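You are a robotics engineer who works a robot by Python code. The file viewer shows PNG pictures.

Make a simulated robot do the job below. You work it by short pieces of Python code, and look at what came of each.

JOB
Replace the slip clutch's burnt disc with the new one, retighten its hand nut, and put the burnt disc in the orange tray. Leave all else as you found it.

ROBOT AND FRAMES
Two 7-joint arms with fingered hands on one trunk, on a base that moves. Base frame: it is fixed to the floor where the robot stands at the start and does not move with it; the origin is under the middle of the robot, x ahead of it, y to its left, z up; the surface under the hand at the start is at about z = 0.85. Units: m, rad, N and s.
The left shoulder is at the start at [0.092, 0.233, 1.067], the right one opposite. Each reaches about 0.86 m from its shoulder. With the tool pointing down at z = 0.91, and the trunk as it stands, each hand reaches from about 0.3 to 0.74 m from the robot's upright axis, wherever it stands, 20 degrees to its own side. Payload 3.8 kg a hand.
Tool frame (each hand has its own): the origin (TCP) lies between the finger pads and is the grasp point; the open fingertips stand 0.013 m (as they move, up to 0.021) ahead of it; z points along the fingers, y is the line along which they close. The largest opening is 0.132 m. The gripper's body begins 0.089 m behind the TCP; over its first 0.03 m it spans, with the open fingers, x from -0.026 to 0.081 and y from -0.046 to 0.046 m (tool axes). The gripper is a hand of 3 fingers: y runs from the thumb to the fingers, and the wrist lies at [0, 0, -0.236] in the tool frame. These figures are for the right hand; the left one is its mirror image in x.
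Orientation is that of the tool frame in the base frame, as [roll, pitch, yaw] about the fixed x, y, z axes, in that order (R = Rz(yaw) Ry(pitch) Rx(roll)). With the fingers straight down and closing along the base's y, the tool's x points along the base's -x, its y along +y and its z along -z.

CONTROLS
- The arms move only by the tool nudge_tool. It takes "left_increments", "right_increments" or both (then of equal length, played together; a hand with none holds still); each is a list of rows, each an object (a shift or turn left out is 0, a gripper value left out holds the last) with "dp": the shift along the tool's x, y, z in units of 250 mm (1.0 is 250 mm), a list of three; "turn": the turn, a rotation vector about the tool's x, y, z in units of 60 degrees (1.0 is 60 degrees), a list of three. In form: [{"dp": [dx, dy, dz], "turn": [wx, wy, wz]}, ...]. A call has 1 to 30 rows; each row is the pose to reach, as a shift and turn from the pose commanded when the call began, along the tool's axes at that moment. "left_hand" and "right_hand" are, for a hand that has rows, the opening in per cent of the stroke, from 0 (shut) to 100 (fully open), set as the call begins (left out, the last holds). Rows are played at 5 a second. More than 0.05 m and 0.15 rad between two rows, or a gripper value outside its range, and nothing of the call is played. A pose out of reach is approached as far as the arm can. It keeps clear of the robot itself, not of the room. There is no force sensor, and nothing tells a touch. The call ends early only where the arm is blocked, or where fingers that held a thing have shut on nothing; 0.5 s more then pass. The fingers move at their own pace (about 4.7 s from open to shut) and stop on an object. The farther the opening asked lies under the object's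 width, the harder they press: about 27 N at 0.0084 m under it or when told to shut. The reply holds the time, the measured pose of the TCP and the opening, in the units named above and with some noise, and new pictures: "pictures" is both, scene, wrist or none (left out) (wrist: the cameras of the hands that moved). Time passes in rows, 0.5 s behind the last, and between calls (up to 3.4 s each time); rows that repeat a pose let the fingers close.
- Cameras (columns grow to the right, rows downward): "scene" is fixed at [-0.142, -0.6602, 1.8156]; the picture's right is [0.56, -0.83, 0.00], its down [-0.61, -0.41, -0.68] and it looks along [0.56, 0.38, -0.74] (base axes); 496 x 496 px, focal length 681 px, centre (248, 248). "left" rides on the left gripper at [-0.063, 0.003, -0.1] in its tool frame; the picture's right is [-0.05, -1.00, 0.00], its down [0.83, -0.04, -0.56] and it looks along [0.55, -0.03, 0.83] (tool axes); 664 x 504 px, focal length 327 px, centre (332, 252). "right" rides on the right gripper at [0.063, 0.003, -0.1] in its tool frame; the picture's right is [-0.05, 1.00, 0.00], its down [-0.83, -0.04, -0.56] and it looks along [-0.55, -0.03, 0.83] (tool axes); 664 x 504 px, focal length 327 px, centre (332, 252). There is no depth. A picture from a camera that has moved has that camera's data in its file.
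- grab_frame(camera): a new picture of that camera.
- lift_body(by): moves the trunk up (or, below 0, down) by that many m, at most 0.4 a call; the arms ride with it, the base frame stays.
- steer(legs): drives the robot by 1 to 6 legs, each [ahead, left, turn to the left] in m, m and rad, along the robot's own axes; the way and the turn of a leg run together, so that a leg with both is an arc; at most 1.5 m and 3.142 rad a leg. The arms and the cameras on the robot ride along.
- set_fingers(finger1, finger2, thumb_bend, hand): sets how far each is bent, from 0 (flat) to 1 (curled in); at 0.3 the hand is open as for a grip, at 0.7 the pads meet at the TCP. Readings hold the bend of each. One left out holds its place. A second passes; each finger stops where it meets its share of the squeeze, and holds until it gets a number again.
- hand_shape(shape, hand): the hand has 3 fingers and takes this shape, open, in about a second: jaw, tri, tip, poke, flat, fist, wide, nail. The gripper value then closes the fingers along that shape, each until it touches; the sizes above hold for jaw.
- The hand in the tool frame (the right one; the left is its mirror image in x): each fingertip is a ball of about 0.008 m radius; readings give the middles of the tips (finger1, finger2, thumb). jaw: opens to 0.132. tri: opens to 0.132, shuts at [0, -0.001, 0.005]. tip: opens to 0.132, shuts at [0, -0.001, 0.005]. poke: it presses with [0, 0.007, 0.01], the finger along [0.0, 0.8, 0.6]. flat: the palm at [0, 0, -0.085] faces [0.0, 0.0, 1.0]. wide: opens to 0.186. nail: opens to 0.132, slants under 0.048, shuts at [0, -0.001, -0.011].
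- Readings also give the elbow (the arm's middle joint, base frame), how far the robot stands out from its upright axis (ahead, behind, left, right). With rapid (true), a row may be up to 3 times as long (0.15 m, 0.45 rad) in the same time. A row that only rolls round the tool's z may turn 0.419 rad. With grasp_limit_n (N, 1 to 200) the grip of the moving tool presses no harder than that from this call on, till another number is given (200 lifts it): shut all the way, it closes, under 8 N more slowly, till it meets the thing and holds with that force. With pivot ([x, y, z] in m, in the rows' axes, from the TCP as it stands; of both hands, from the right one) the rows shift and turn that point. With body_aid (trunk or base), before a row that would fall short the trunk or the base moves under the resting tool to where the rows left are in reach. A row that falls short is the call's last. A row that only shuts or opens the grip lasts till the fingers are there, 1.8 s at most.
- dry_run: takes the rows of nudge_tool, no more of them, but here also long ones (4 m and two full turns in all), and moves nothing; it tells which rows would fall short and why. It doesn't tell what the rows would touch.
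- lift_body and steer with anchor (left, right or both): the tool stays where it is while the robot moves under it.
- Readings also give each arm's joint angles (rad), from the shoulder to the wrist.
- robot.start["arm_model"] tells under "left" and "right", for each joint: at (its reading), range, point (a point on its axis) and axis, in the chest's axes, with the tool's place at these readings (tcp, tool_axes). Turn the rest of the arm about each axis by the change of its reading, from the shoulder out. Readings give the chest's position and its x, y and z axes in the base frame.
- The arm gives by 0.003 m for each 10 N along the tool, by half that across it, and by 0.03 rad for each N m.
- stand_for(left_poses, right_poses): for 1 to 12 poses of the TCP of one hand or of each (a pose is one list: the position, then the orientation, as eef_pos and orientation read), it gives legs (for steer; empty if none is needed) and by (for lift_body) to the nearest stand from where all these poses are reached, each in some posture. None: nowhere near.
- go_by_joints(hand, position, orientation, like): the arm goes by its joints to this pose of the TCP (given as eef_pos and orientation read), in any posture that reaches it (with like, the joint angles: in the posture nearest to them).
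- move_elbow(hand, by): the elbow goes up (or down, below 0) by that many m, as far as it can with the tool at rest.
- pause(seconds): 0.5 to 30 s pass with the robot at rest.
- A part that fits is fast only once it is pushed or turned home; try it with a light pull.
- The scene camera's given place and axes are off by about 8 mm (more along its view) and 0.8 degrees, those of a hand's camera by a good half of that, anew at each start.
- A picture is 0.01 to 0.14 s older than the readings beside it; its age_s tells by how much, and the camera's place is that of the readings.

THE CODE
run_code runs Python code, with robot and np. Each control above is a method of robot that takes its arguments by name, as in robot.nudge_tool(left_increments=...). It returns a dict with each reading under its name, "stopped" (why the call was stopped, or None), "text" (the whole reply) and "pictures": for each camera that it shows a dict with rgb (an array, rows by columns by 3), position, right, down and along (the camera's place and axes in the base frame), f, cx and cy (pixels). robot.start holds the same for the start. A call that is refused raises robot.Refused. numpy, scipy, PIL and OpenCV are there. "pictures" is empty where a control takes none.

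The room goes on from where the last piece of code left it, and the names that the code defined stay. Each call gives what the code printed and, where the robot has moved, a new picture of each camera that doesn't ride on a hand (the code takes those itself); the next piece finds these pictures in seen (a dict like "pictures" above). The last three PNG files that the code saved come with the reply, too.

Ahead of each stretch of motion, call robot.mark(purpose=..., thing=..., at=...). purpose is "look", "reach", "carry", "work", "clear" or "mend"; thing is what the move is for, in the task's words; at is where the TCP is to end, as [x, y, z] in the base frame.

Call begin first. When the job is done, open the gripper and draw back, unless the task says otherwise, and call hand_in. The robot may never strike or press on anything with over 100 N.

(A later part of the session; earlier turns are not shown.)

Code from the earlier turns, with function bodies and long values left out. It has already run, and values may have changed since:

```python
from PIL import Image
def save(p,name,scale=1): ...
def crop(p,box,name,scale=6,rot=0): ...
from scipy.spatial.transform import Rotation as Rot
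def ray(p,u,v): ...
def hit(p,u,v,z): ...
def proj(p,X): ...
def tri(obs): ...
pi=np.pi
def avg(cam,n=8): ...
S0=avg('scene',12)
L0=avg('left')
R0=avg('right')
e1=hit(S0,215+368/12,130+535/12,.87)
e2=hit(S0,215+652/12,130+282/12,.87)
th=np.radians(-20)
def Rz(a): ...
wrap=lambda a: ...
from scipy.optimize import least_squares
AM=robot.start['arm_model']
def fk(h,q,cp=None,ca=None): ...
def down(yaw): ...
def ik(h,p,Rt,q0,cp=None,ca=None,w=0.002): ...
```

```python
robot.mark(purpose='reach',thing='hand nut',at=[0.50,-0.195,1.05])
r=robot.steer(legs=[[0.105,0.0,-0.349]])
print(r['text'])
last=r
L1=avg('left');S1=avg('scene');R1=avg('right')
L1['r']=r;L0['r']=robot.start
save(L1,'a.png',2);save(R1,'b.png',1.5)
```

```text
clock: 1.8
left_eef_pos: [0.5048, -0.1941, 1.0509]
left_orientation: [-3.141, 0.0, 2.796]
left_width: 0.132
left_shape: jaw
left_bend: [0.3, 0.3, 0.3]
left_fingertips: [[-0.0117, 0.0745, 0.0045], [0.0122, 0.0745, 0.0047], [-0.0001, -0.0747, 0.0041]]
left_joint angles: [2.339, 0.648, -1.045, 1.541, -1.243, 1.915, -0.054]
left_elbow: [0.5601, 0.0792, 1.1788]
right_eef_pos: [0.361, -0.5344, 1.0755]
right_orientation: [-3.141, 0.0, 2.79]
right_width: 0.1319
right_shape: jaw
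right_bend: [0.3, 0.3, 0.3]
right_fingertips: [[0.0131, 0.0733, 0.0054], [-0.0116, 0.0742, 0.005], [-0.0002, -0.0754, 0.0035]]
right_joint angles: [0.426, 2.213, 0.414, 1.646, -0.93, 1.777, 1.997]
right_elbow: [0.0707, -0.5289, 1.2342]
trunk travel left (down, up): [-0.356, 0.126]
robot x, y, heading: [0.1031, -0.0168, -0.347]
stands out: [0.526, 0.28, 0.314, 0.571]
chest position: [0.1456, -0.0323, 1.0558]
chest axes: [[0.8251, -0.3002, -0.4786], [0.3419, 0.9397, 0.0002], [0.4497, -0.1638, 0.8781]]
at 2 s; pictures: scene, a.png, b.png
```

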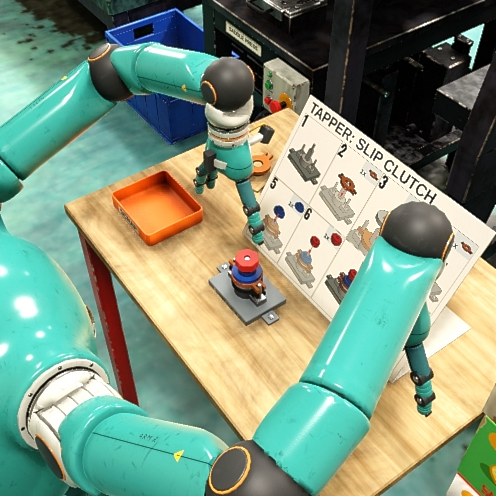

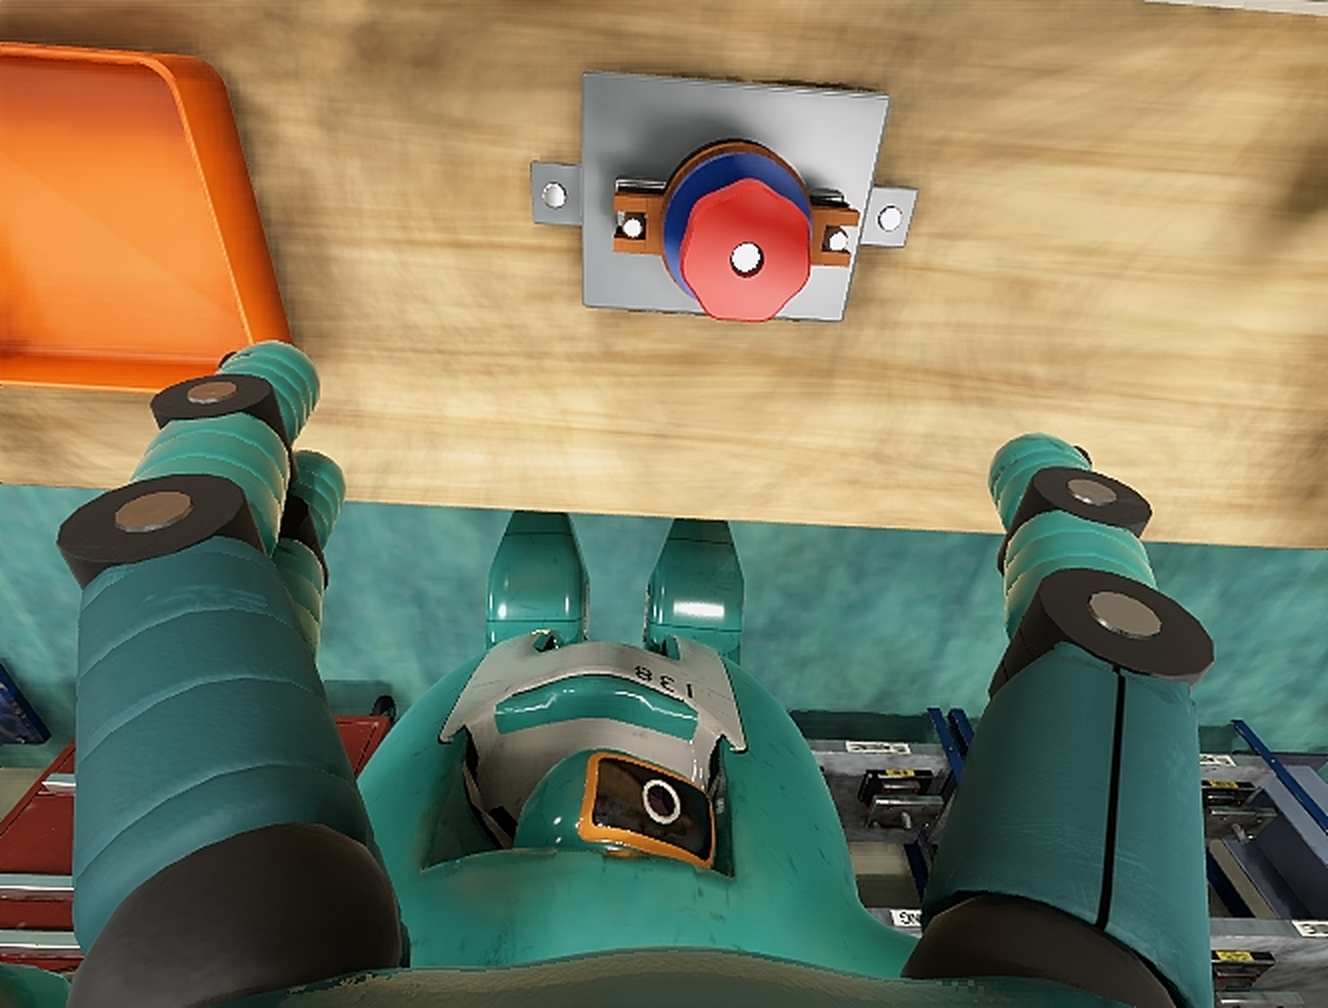

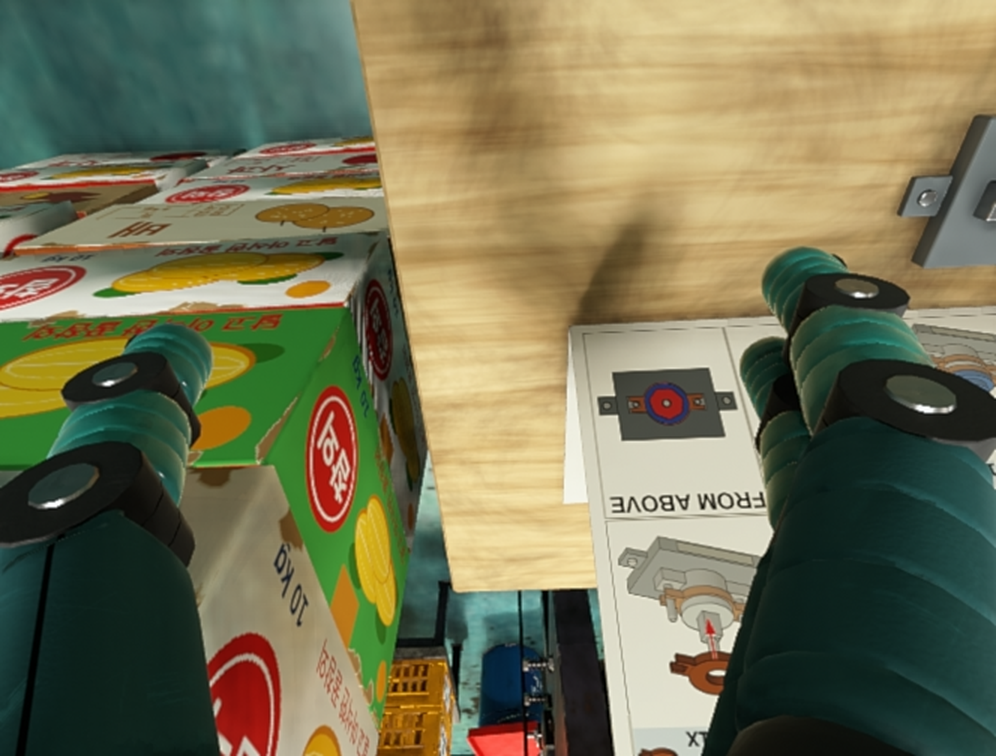

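```python
from PIL import ImageDraw
def gcrop(p,box,name,scale=6,step=10,pts=None,lines=None,gamma=1):
    a=p['rgb'] if gamma==1 else (255*(p['rgb']/255.)**gamma).astype(np.uint8)
    im=Image.fromarray(a).crop(box)
    im=im.resize((int(im.width*scale),int(im.height*scale)),Image.BICUBIC);d=ImageDraw.Draw(im)
    for x in range((box[0]//step+1)*step,box[2],step):
        X=(x-box[0])*scale;d.line([X,0,X,8],fill='cyan');d.text((X+2,8),str(x),fill='cyan')
    for y in range((box[1]//step+1)*step,box[3],step):
        Y=(y-box[1])*scale;d.line([0,Y,8,Y],fill='cyan');d.text((10,Y-4),str(y),fill='cyan')
    if pts is not None:
        for u,v in pts:
            X=(u-box[0])*scale;Y=(v-box[1])*scale;d.ellipse([X-2,Y-2,X+2,Y+2],fill='lime')
    for l in (lines or []):
        d.line([((u-box[0])*scale,(v-box[1])*scale) for u,v in l],fill='lime')
    im.save(name)
gcrop(L1,(255,25,470,170),'a.png',6)
gcrop(S1,(195,235,295,335),'b.png',10)
gcrop(S1,(240,120,400,320),'c.png',6)
```

```text
at 2 s; pictures: a.png, b.png, c.png
```

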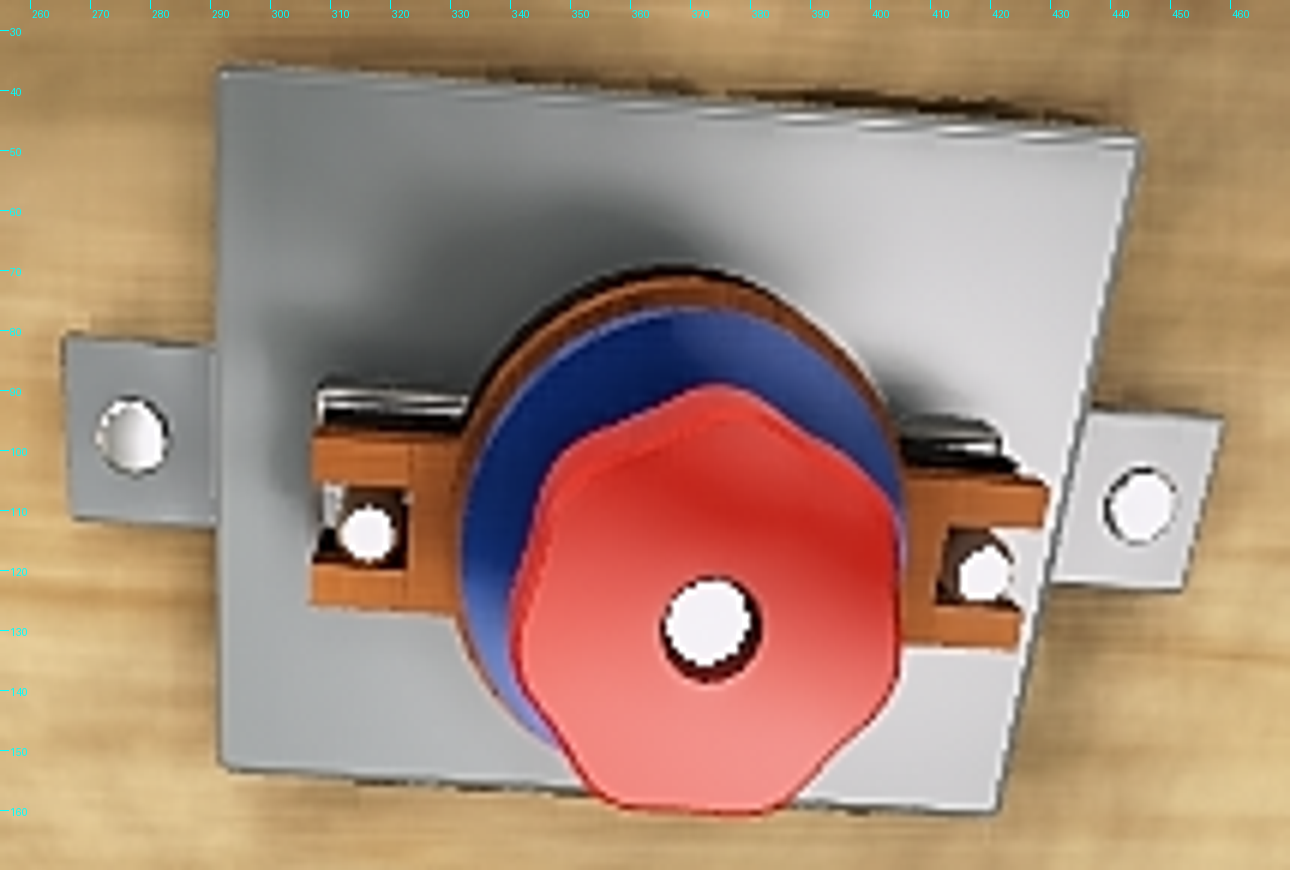

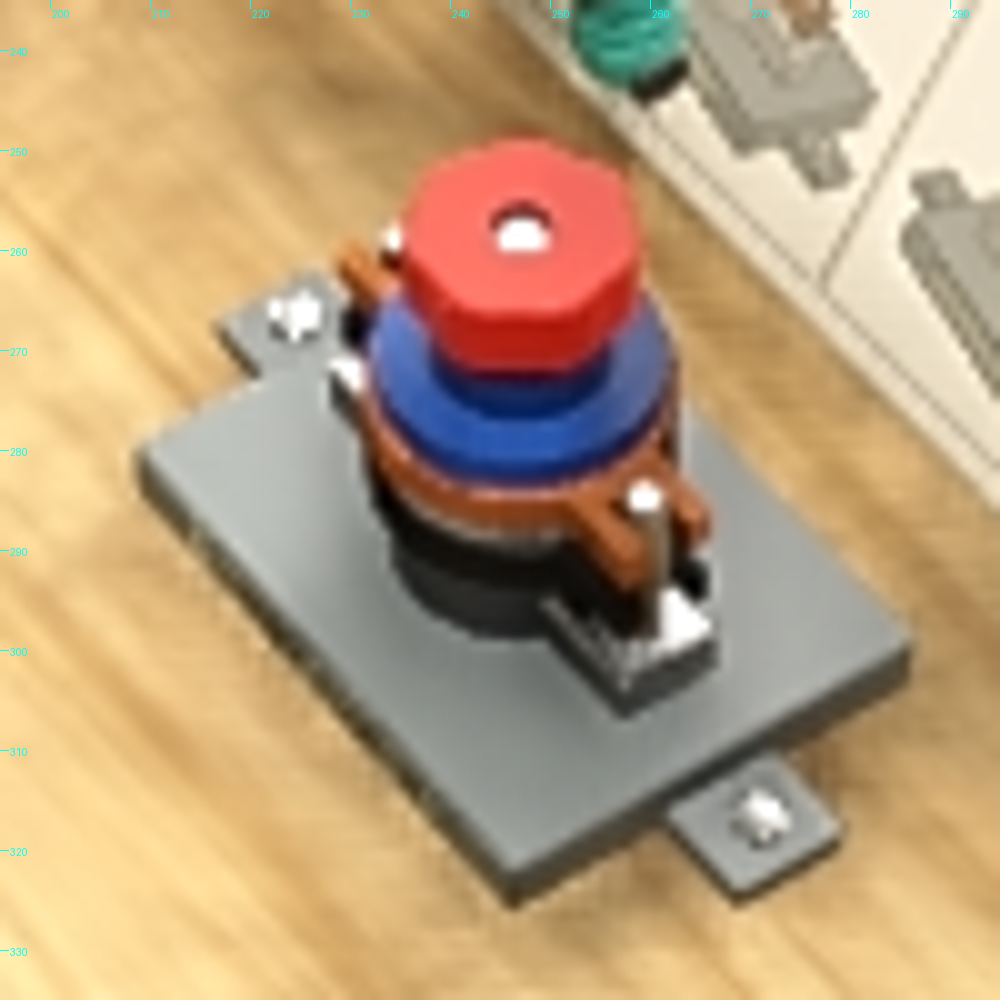

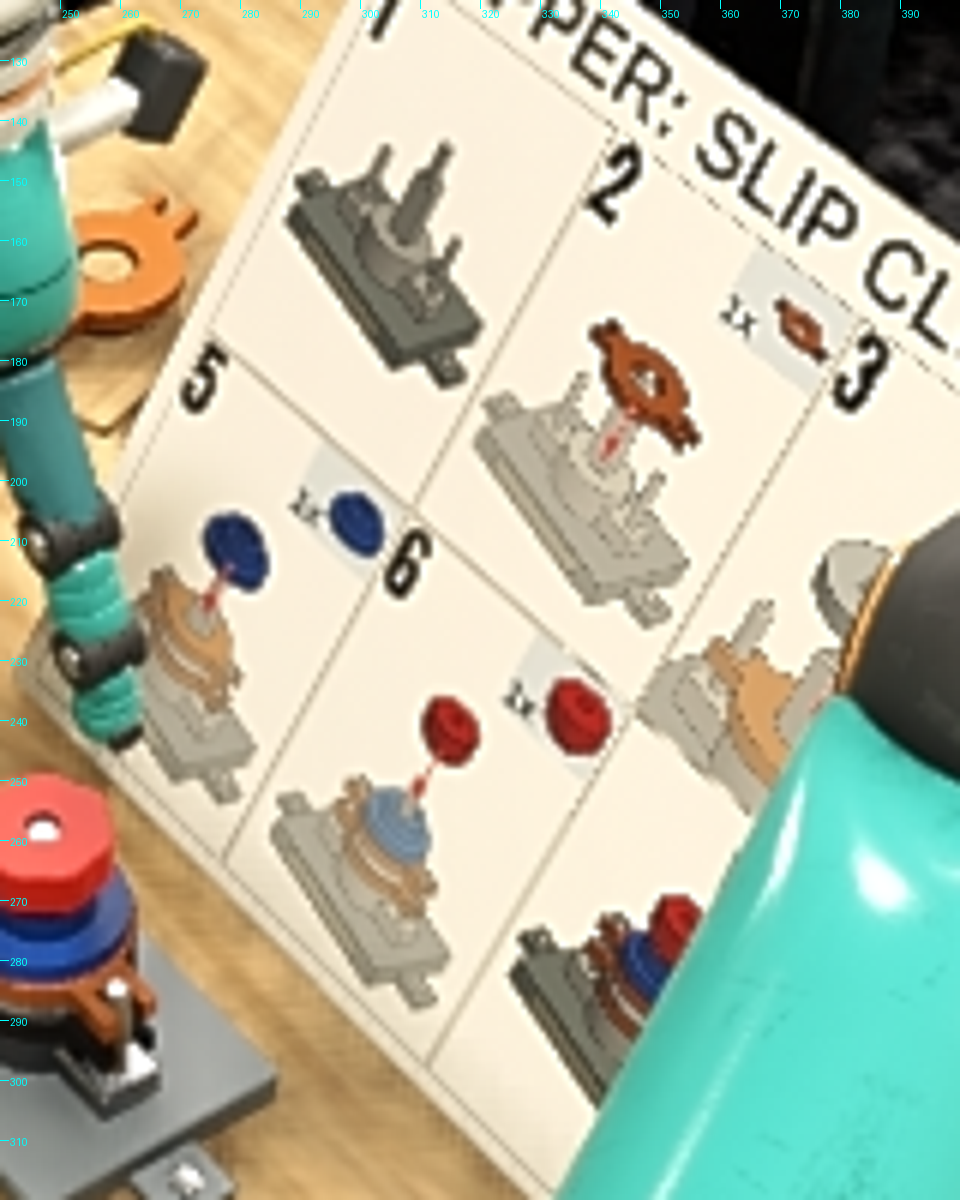

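```python
R0['r']=robot.start
def pose(r,h='left'): return np.array(r[h+'_eef_pos']),Rot.from_euler('xyz',r[h+'_orientation']).as_matrix()
def camR(p): 
    M=np.stack([p['right'],p['down'],p['along']],1);U,_,V=np.linalg.svd(M);return U@V
def corr(p,c):
    Rc=camR(p);R2=Rc@Rot.from_rotvec(c[3:6]).as_matrix();q=dict(p)
    q['position']=p['position']+Rc@c[:3];q['right'],q['down'],q['along']=R2.T
    return q
G0=dict(cx=.51,cy=-.22,phi=-.349,A=.045,B=.06,zp=.855,Bp=.036,zpin=.9,Bs=.072,zs=.85,zn=.93,zst=.927)
def mp(g,k):
    loc={'FL':(g['A'],g['B'],g['zp']),'FR':(g['A'],-g['B'],g['zp']),'NL':(-g['A'],g['B'],g['zp']),'NR':(-g['A'],-g['B'],g['zp']),
     'pL':(0,g['Bp'],g['zpin']),'pR':(0,-g['Bp'],g['zpin']),'sL':(0,g['Bs'],g['zs']),'sR':(0,-g['Bs'],g['zs']),'nut':(0,0,g['zn']),'stud':(0,0,g['zst'])}[k]
    return np.array([g['cx'],g['cy'],0])+Rz(g['phi'])@np.array(loc)
OBS=[('left',L1,dict(FL=(291.5,36),FR=(445,46.8),NR=(421.3,160.7),NL=(291.5,153.3),pL=(316.3,113.8),pR=(419,120.5),sL=(277,97.7),sR=(445.2,109.2),nut=(373.5,130),stud=(373,128.7)),1),
 ('scene',S1,dict(NL=(208.5,280.2),NR=(246.2,322.6),FR=(286.4,299.1),pR=(259.5,284.5),pL=(234.7,258.8),sL=(224.7,266.5),sR=(271.2,316.5),nut=(247.1,257.5)),.01),
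 ('left',L0,dict(NL=(493.1,62.9),NR=(604.6,125.1),pL=(602.4,8.9)),3),
 ('right',R0,dict(NR=(470.3,136.7),NL=(577,173.3),FR=(428.3,218),pR=(486.2,208.7),sR=(435.5,175.8)),3)]
def BA(verbose=True):
    ks=list(G0);n=len(ks);cams=['left','right','scene']
    def un(x): return dict(zip(ks,x[:n])),{c:x[n+6*i:n+6*i+6] for i,c in enumerate(cams)},x[n+18:].reshape(-1,6)
    def f(x,show=False):
        g,C,V=un(x);res=[]
        for (c,p,o,s),v in zip(OBS,V):
            q=corr(p,C[c]+v)
            e={k:proj(q,mp(g,k))-uv for k,uv in o.items()}
            if show: print(c,np.round(v*1e3,1),{k:np.round(w,1).tolist() for k,w in e.items()})
            res+=[w/.5 for w in e.values()];res+=[v[:3]/(.0004*s),v[3:]/(.0012*s)]
        for c in cams:
            s=1.8 if c=='scene' else 1;res+=[C[c][:3]/(.003*s),C[c][3:]/(.006*s)]
        res.append((x[:n]-np.array(list(G0.values())))/.05)
        return np.concatenate(res)
    s=least_squares(f,np.r_[list(G0.values()),np.zeros(18+6*len(OBS))],x_scale=.001)
    g,C,V=un(s.x);sd=np.sqrt(np.diag(np.linalg.inv(s.jac.T@s.jac)))
    if verbose:
        f(s.x,True);print({k:(round(g[k],4),round(e,4)) for k,e in zip(ks,sd)}.__repr__().replace('np.float64',''));print(C,sd[n:n+6])
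    return g,C,V
g,C,V=BA()
q=corr(L1,C['left']+V[0]);c0=mp(g,'nut')
for X,Y in [(725,410),(888,515),(893,690),(775,812),(612,808),(518,640),(570,470)]:
    d=hit(q,255+X/6,25+Y/6,g['zn'])-c0;print(np.linalg.norm(d),np.degrees(np.arctan2(d[1],d[0]))%(360/7))
print(proj(q,pose(last)[0]+np.array(last['left_fingertips'])@pose(last)[1].T))
```

```text
left [ 0.  -0.  -0.  -0.1  0.6 -0.2] {'FL': [-0.6, 0.2], 'FR': [0.5, 0.3], 'NR': [-0.2, -0.0], 'NL': [0.5, -0.2], 'pL': [-0.2, -0.1], 'pR': [-0.0, -0.3], 'sL': [0.1, 0.5], 'sR': [0.2, -0.2], 'nut': [-0.1, -0.1], 'stud': [-0.1, 0.0]}
scene [ 0.  0. -0.  0.  0.  0.] {'NL': [-0.2, -0.3], 'NR': [0.1, -0.0], 'FR': [0.3, -0.1], 'pR': [0.1, 0.4], 'pL': [0.2, 0.1], 'sL': [-0.2, 0.0], 'sR': [-0.2, 0.1], 'nut': [-0.1, -0.1]}
left [-0.1  0.4 -0.3 -0.4 -4.1  1.7] {'NL': [-0.1, 0.1], 'NR': [-0.5, 0.1], 'pL': [0.4, -0.1]}
right [ 0.5 -0.2  0.5 -0.3 -0.8  0. ] {'NR': [0.4, 0.6], 'NL': [-0.2, -0.1], 'FR': [-0.3, 0.1], 'pR': [0.2, -0.5], 'sR': [0.0, -0.1]}
{'cx': ((0.5081), (0.0024)), 'cy': ((-0.2246), (0.0022)), 'phi': ((-0.3526), (0.0042)), 'A': ((0.0447), (0.0003)), 'B': ((0.0597), (0.0004)), 'zp': ((0.8565), (0.0033)), 'Bp': ((0.0372), (0.0003)), 'zpin': ((0.9057), (0.0031)), 'Bs': ((0.0723), (0.0005)), 'zs': ((0.8524), (0.0034)), 'zn': ((0.9433), (0.0031)), 'zst': ((0.9403), (0.0032))}
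{'left': array([ 0.0023,  0.0015, -0.0026, -0.0024,  0.0027, -0.0012]), 'right': array([ 0.0033, -0.0015,  0.0033, -0.0009, -0.0023,  0.0001]), 'scene': array([ 0.0017,  0.    , -0.0021,  0.0041,  0.0039,  0.0025])} [0.0024 0.0024 0.0023 0.0032 0.0031 0.0038]
0.020743621666392903 34.79103072260848
0.020401437384343524 29.055360416512713
0.020676181066275594 30.086635796038095
0.02101150527155462 32.48445228007202
0.021050867996375157 33.60770603324548
0.020059116521261102 24.766298236620344
0.021512735782322087 27.808240335560313
[[118.6728 190.9956]
 [137.6239 246.9497]
 [518.4323 237.7539]]
at 2 s; pictures: none, as the robot has not moved
```

```python
from scipy.spatial.transform import Slerp
CP,CR=pose(last)   # tracked commanded pose of the left hand
CR=down(160.15);CY=160.15
LOG=[]
def rows_for(poses):
    return [dict(dp=[float(v) for v in CR.T@(np.array(p)-CP)/.25],turn=[float(v) for v in Rot.from_matrix(CR.T@Rm).as_rotvec()/np.radians(60)]) for p,Rm in poses]
def info(r):
    p,Rm=pose(r);ft=np.array(r['left_fingertips'])
    print('t',r['clock'],'stop',r['stopped'],'pos',p,'err mm',np.round((p-CP)*1e3,1),'rot err deg',np.round(np.degrees(Rot.from_matrix(Rm@CR.T).as_rotvec()),2),'yaw',round(CY,1),'w',r['left_width'],'\n   tips',np.round(ft*1e3,1).tolist(),'q',r['left_joint angles'],'chest z',r['chest position'][2])
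def play(pts,hand=None,lim=None,quiet=False,**kw):
    "pts: list of (x,y,z,yaw deg)"
    global CP,CR,CY,last
    poses=[(np.array(p[:3],float),down(p[3])) for p in pts]
    a=dict(left_increments=rows_for(poses),**kw)
    if hand is not None:a['left_hand']=float(hand)
    if lim is not None:a['grasp_limit_n']=lim
    r=robot.nudge_tool(**a);last=r
    CP,CR=poses[-1];CY=float(pts[-1][3]);LOG.append((CP.copy(),CY,r))
    if not quiet or r['stopped']: info(r)
    if r['stopped']: print(r['text'])
    return r
def here(): return np.r_[CP,CY]
def line(to,step=.03,dyaw=8.3,frm=None,n=None):
    a=here() if frm is None else np.array(frm,float);b=np.array(to,float)
    n=n or max(1,int(np.ceil(max(np.linalg.norm((b-a)[:3])/step,abs(b[3]-a[3])/dyaw)-1e-9)))
    return [a+(b-a)*(i+1)/n for i in range(n)]
def shot(n=6):
    p=avg('left',n);p['r']=last;p['cmd']=here();return p
robot.mark(purpose='reach',thing='hand nut',at=[0.508,-0.2246,0.945])
play(line([0.507,-0.214,1.012,88]),hand=48)
L2=shot()
play(line([0.508,-0.2246,0.972,17.5]))
L3=shot();S3=avg('scene')
save(L2,'a.png',2);save(L3,'b.png',2)
```

```text
t 4.0 stop None pos [ 0.5078 -0.214   1.013 ] err mm [0.8 0.  1. ] rot err deg [ 0.    0.09 -0.34] yaw 88.0 w 0.0622 
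   tips [[-12.0, 38.6, 4.5], [12.3, 38.8, 4.7], [-0.3, -40.5, 2.8]] q [2.346, 0.627, -1.178, 1.536, -1.248, 1.789, -1.344] chest z 1.056
t 6.2 stop None pos [ 0.5076 -0.2246  0.9713] err mm [-0.4  0.  -0.7] rot err deg [ 0.09  0.03 -0.2 ] yaw 17.5 w 0.063 
   tips [[-12.0, 38.6, 4.5], [12.3, 38.8, 4.7], [-0.6, -41.4, 4.0]] q [2.257, 0.585, -1.169, 1.56, -1.339, 1.761, -2.548] chest z 1.0563
at 6 s; pictures: scene, a.png, b.png
```

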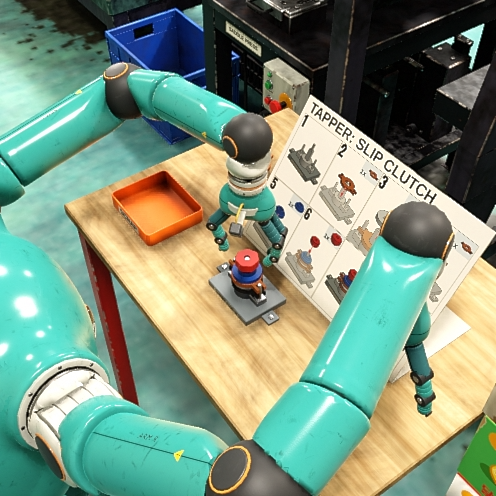

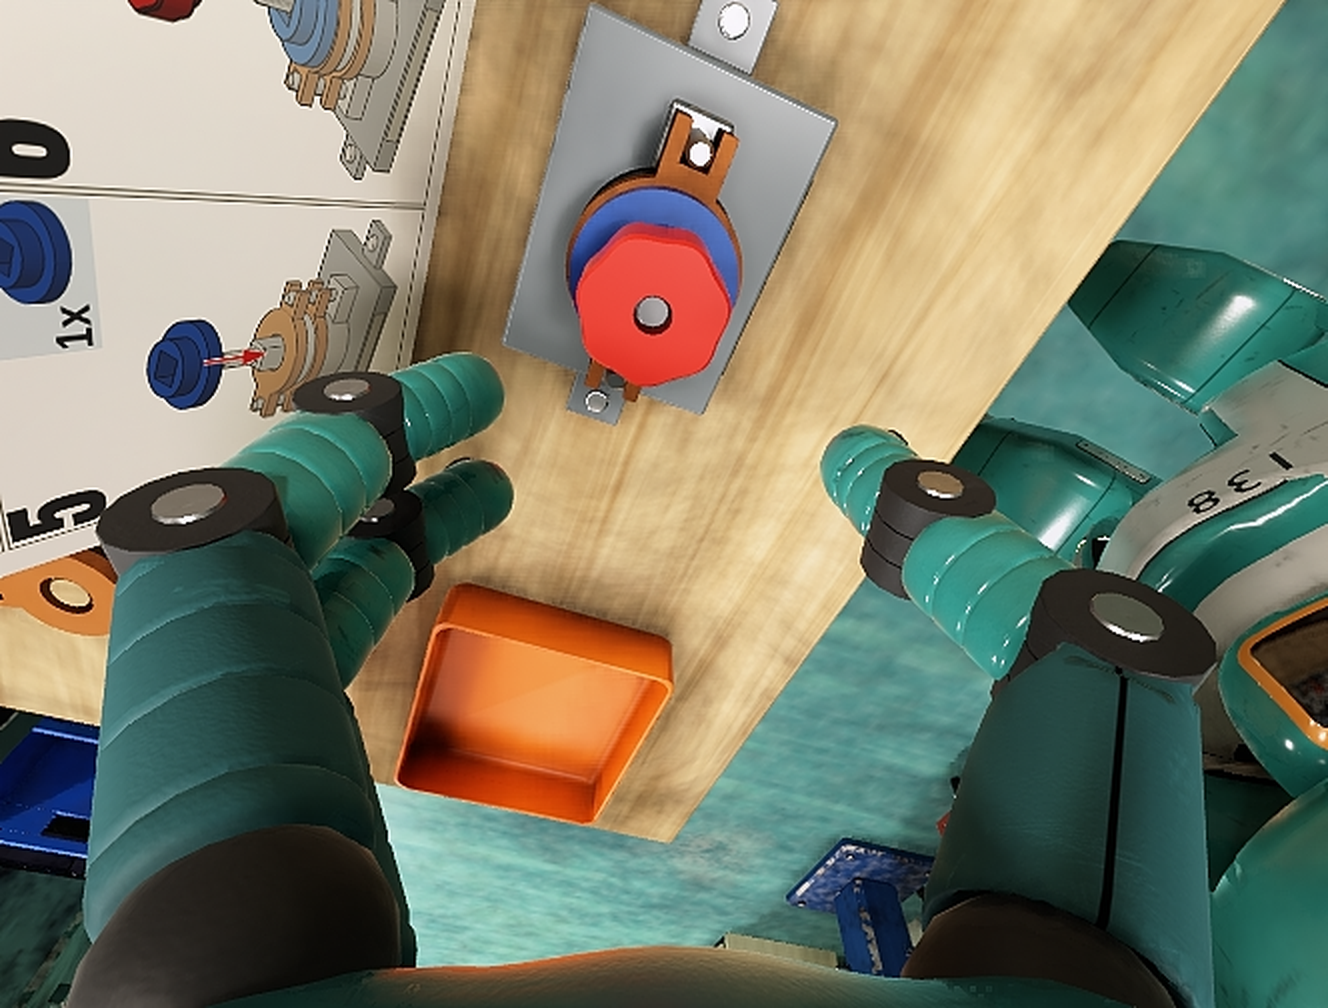

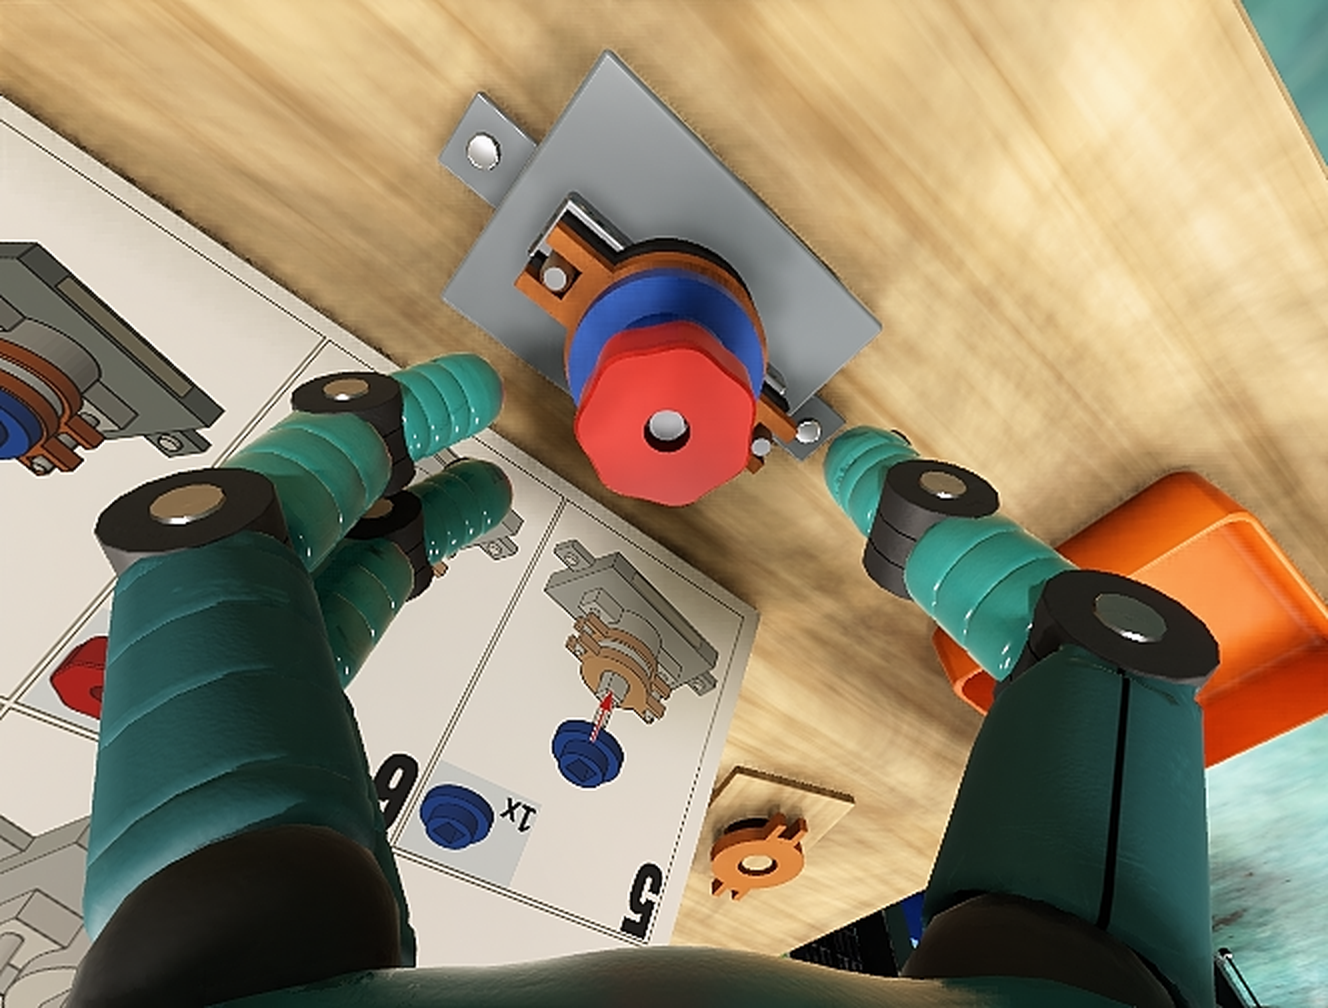

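```python
KS=['FL','FR','NL','NR','pL','pR','sL','sR','nut']
gcrop(L2,(240,0,430,220),'a.png',6,pts=[proj(corr(L2,C['left']),mp(g,k)) for k in KS])
gcrop(L3,(210,15,450,260),'b.png',5,pts=[proj(corr(L3,C['left']),mp(g,k)) for k in KS])
gcrop(S3,(190,170,310,330),'c.png',7)
```

```text
at 6 s; pictures: a.png, b.png, c.png
```

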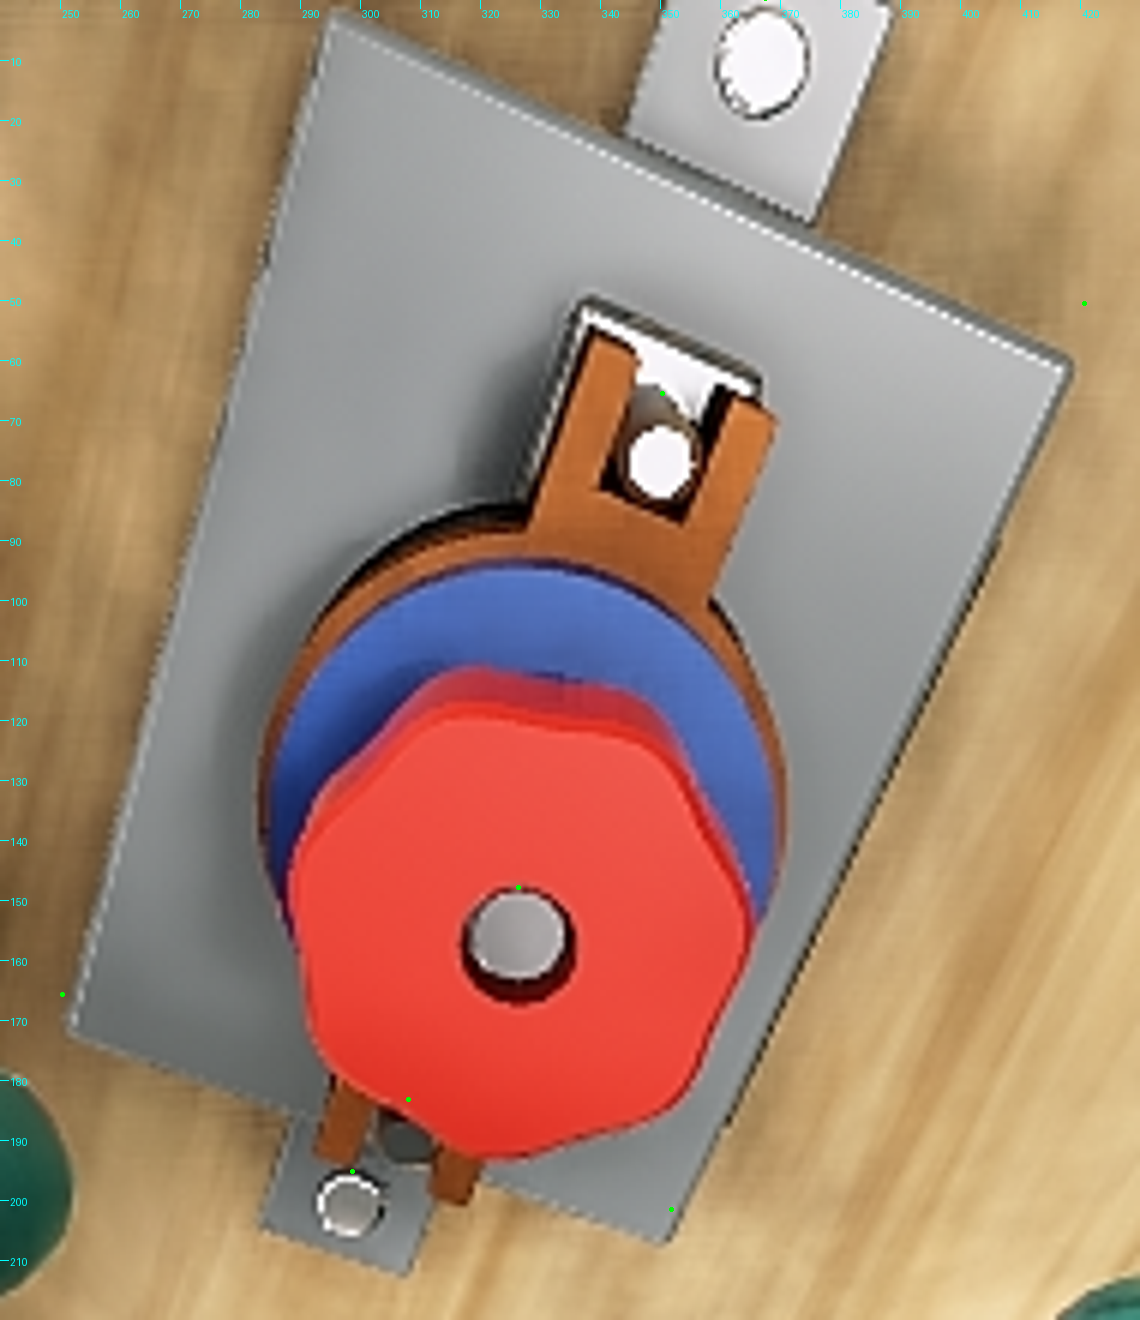

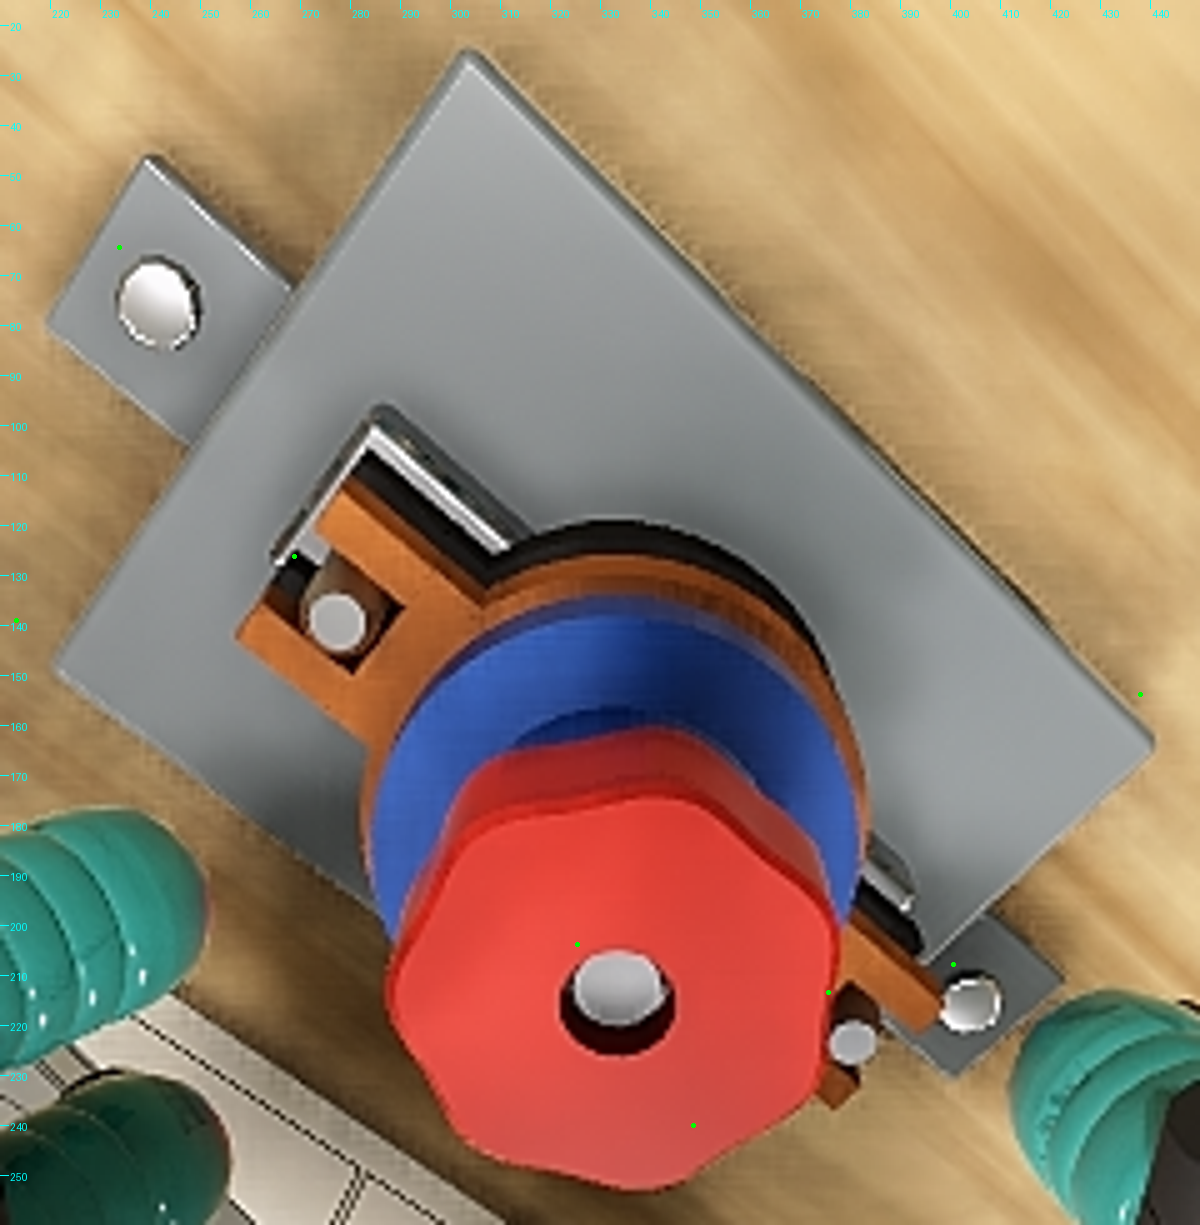

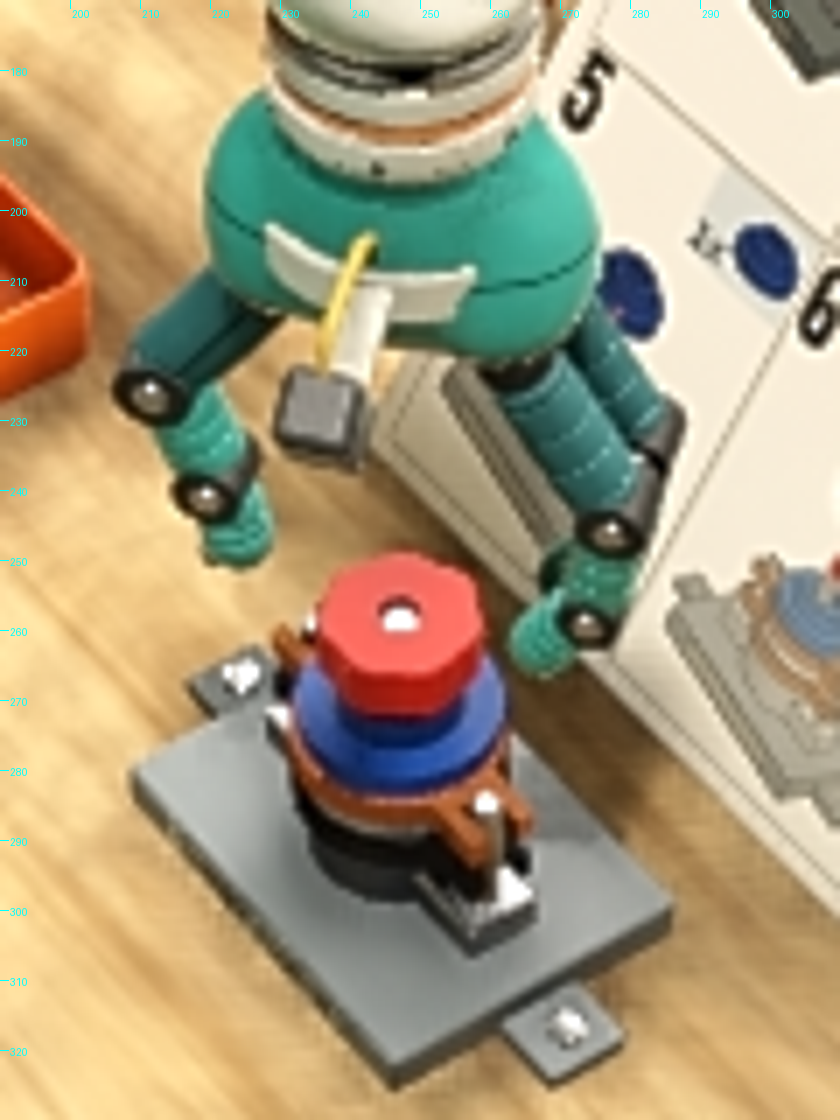

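```python
def cv(o,s,**k): return {n:(o[0]+x/s,o[1]+y/s) for n,(x,y) in k.items()}
OBS.append(('left',L2,cv((240,0),6,FR=(331,17),NR=(1076,370),NL=(668,1246),FL=(66,1032),pR=(661,463),sR=(762,63),sL=(350,1205),nut=(519,945),stud=(518,936)),1))
OBS.append(('left',L3,cv((210,15),5,NR=(468,52),NL=(1157,745),FR=(52,667),pR=(337,622),pL=(853,1043),sR=(157,305),sL=(970,1005),nut=(617,1003),stud=(618,987)),1))
g,C,V=BA()
def tips(r): p,Rm=pose(r);return p+np.array(r['left_fingertips'])@Rm.T
print(proj(corr(L3,C['left']),tips(last)),proj(corr(S3,C['scene']),tips(last)))
for p in [L0,L1,L2,L3]:
    a,b=pose(p['r']);print(b.T@(p['position']-a),b.T@p['along'],b.T@p['right'])
```

```text
left [-0.1  0.2  0.2 -1.  -0.   0.4] {'FL': [-0.3, 0.2], 'FR': [0.4, 0.7], 'NR': [-0.4, 0.1], 'NL': [0.5, -0.3], 'pL': [-0.2, -0.1], 'pR': [0.0, -0.1], 'sL': [-0.1, 0.3], 'sR': [0.3, 0.0], 'nut': [-0.2, -0.3], 'stud': [-0.2, -0.2]}
scene [ 0.  0. -0.  0.  0.  0.] {'NL': [-0.2, -0.3], 'NR': [0.0, -0.1], 'FR': [0.3, -0.2], 'pR': [0.1, 0.3], 'pL': [0.2, -0.0], 'sL': [-0.2, -0.0], 'sR': [-0.1, 0.3], 'nut': [-0.1, 0.1]}
left [ 0.   0.2 -0.3 -0.1 -5.1  2.7] {'NL': [0.1, 0.1], 'NR': [-0.6, 0.3], 'pL': [0.4, -0.2]}
right [ 0.7 -0.1  0.7 -0.7 -1.   0.7] {'NR': [0.6, 0.7], 'NL': [-0.3, -0.1], 'FR': [-0.2, 0.1], 'pR': [0.2, -0.5], 'sR': [-0.2, -0.3]}
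left [-0.1 -0.2 -0.4  1.   0.1 -0.5] {'FR': [-0.2, -0.6], 'NR': [-0.2, -0.6], 'NL': [-0.1, -0.0], 'FL': [0.2, 0.2], 'pR': [-0.1, -0.1], 'sR': [0.2, 0.2], 'sL': [0.3, 0.4], 'nut': [-0.1, 0.3], 'stud': [0.1, 0.0]}
left [ 0.2  0.   0.2 -0.1  0.7 -0.3] {'NR': [0.0, -0.4], 'NL': [-0.2, -0.2], 'FR': [0.3, 0.4], 'pR': [0.1, -0.0], 'pL': [-0.0, -0.1], 'sR': [0.3, 0.3], 'sL': [0.0, -0.1], 'nut': [0.0, 0.0], 'stud': [-0.2, 0.1]}
{'cx': ((0.5113), (0.0004)), 'cy': ((-0.2225), (0.0003)), 'phi': ((-0.3552), (0.0039)), 'A': ((0.0449), (0.0002)), 'B': ((0.0599), (0.0003)), 'zp': ((0.8552), (0.0029)), 'Bp': ((0.0375), (0.0002)), 'zpin': ((0.9046), (0.0027)), 'Bs': ((0.0729), (0.0004)), 'zs': ((0.8508), (0.0029)), 'zn': ((0.9414), (0.0026)), 'zst': ((0.9383), (0.0026))}
{'left': array([-0.0008, -0.001 , -0.0045, -0.0017,  0.0034, -0.0016]), 'right': array([ 0.0045, -0.0004,  0.0041, -0.002 , -0.0027,  0.002 ]), 'scene': array([ 0.0017,  0.0003, -0.0023,  0.006 ,  0.004 ,  0.0039])} [0.0005 0.0014 0.002  0.0025 0.0025 0.0034]
[[228.6852 203.6792]
 [235.6022 258.0152]
 [438.9811 240.9139]] [[266.8558 259.3634]
 [270.7818 249.2478]
 [223.4872 244.4061]]
[-0.0622  0.0048 -0.1003] [ 0.5544 -0.03    0.8318] [-0.052  -0.9987 -0.0013]
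[-0.0621  0.0036 -0.1015] [ 0.5543 -0.0272  0.8318] [-0.0492 -0.9988  0.0002]
[-0.061  0.003 -0.1  ] [ 0.5565 -0.0278  0.8304] [-0.051  -0.9987  0.0007]
[-0.0625  0.0031 -0.101 ] [ 0.5558 -0.0282  0.8308] [-0.0511 -0.9987  0.0003]
at 6 s; pictures: none, as the robot has not moved
```

```python
FIX={}
_mp=mp
def mp(g,k): return FIX[k] if k in FIX else _mp(g,k)
t3=tips(L3['r'])
FIX.update(f1=t3[0],f2=t3[1],tb=t3[2])
import inspect
WT={'f1':4,'f2':4,'tb':6}
OBS[5][2].update(f1=(230,197),f2=(238,247.5),tb=(431,232.5))
OBS[1][2].update(f1=(267.6,261.9),tb=(224,246.1))
def BA(verbose=True):
    ks=list(G0);n=len(ks);cams=['left','right','scene']
    def un(x): return dict(zip(ks,x[:n])),{c:x[n+6*i:n+6*i+6] for i,c in enumerate(cams)},x[n+18:].reshape(-1,6)
    def f(x,show=False):
        g,C,V=un(x);res=[]
        for (c,p,o,s),v in zip(OBS,V):
            q=corr(p,C[c]+v)
            e={k:proj(q,mp(g,k))-uv for k,uv in o.items()}
            if show: print(c,np.round(v*1e3,1),{k:np.round(w,1).tolist() for k,w in e.items() if np.abs(w).max()>.6})
            res+=[w/.5/WT.get(k,1) for k,w in e.items()];res+=[v[:3]/(.0004*s),v[3:]/(.0012*s)]
        for c in cams:
            s=1.8 if c=='scene' else 1;res+=[C[c][:3]/(np.array([.003,.003,.006])*s),C[c][3:]/(.006*s)]
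        res.append((x[:n]-np.array(list(G0.values())))/.05)
        return np.concatenate(res)
    s=least_squares(f,np.r_[list(G0.values()),np.zeros(18+6*len(OBS))],x_scale=.001)
    g,C,V=un(s.x);sd=np.sqrt(np.diag(np.linalg.inv(s.jac.T@s.jac)))
    if verbose:
        f(s.x,True);print(' '.join(f'{k}={g[k]:.4f}({e:.4f})' for k,e in zip(ks,sd)));print(C,sd[n:n+6])
    return g,C,V
g,C,V=BA()
def ring(q,c,r,z,n=72):
    a=np.linspace(0,2*pi,n+1);return proj(q,np.stack([c[0]+r*np.cos(a),c[1]+r*np.sin(a),z+0*a],1))
Q=[corr(o[1],C[o[0]]+v) for o,v in zip(OBS,V)]
cc=np.array([g['cx'],g['cy']])
def loc(X): return Rz(-g['phi'])@(X-np.r_[cc,0])
# ear corners of the top disc: L1,L2,L3
for nm,o1,o2,o3 in [('R far tip',(1048,483),(590,335),(236,636)),('R near tip',(1019,647),(777,424),(346,490)),('slot far',(949,530),(598,488),(353,675)),('slot near',(936,602),(682,523),(405,606))]:
    X,e=tri([(Q[0],255+o1[0]/6,25+o1[1]/6),(Q[4],240+o2[0]/6,o2[1]/6),(Q[5],210+o3[0]/5,15+o3[1]/5)]);print(nm,loc(X),e)
for p in [L2,L3]:
    Rm=down(p['cmd'][3]);print(Rm.T@(p['position']-p['cmd'][:3]),Rm.T@p['along'],Rm.T@p['right'])
zp=g['zp']
RG=[(.022,zp),(.028,zp+.02),(.028,zp+.028),(.028,zp+.036),(.028,zp+.044),(.026,zp+.052),(.016,zp+.052),(.016,zp+.064),(.021,g['zn']-.018),(.021,g['zn'])]
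gcrop(L0,(540,0,664,105),'a.png',10,lines=[ring(Q[2],cc,*x) for x in RG],gamma=.6)
gcrop(L0,(540,0,664,105),'b.png',10,gamma=.6)
```

```text
left [-0.2  0.2  0.2 -1.  -0.2  0.4] {'FR': [0.5, 0.7]}
scene [ 0. -0. -0.  0.  0.  0.] {'f1': [-0.6, -0.1], 'tb': [-0.3, 0.7]}
left [ 0.1  0.1 -0.2  0.1 -4.7  2.8] {'NR': [-0.6, 0.2]}
right [ 0.7  0.3  0.1 -1.2 -0.1  0.9] {}
left [-0.1 -0.2 -0.4  0.9  0.1 -0.5] {}
left [ 0.3  0.   0.1 -0.1  0.8 -0.3] {'f1': [1.3, -0.7], 'f2': [-0.3, 2.0], 'tb': [2.9, 0.3]}
cx=0.5112(0.0004) cy=-0.2223(0.0003) phi=-0.3550(0.0038) A=0.0448(0.0003) B=0.0598(0.0003) zp=0.8618(0.0015) Bp=0.0374(0.0002) zpin=0.9109(0.0013) Bs=0.0727(0.0004) zs=0.8575(0.0016) zn=0.9476(0.0012) zst=0.9445(0.0012)
{'left': array([-0.0007,  0.0023, -0.0094, -0.0025,  0.0033, -0.0019]), 'right': array([ 0.0045,  0.0017,  0.0016, -0.0033, -0.0003,  0.0026]), 'scene': array([ 0.0014, -0.0006, -0.0048,  0.0088,  0.004 ,  0.0031])} [0.0005 0.0007 0.0011 0.0024 0.0025 0.0032]
R far tip [ 0.0098 -0.0444  0.9058] [array([ 0.1, -0.2]), array([0.2, 0.3]), array([-0.1, -0. ])]
R near tip [-0.0096 -0.0443  0.9068] [array([-0.7,  0.3]), array([ 0.1, -0.3]), array([-0.8,  0.1])]
slot far [ 0.0043 -0.0329  0.9082] [array([ 0.1, -0.3]), array([0.4, 0.4]), array([-0.2, -0. ])]
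slot near [-0.0045 -0.033   0.9071] [array([-0.3, -0. ]), array([0.2, 0.1]), array([-0.5,  0. ])]
[-0.061   0.0036 -0.101 ] [ 0.5566 -0.0258  0.8304] [-0.0451 -0.9989 -0.0009]
[-0.0629  0.0029 -0.1003] [ 0.5559 -0.0276  0.8308] [-0.0476 -0.9989 -0.0013]
at 6 s; pictures: a.png, b.png
```

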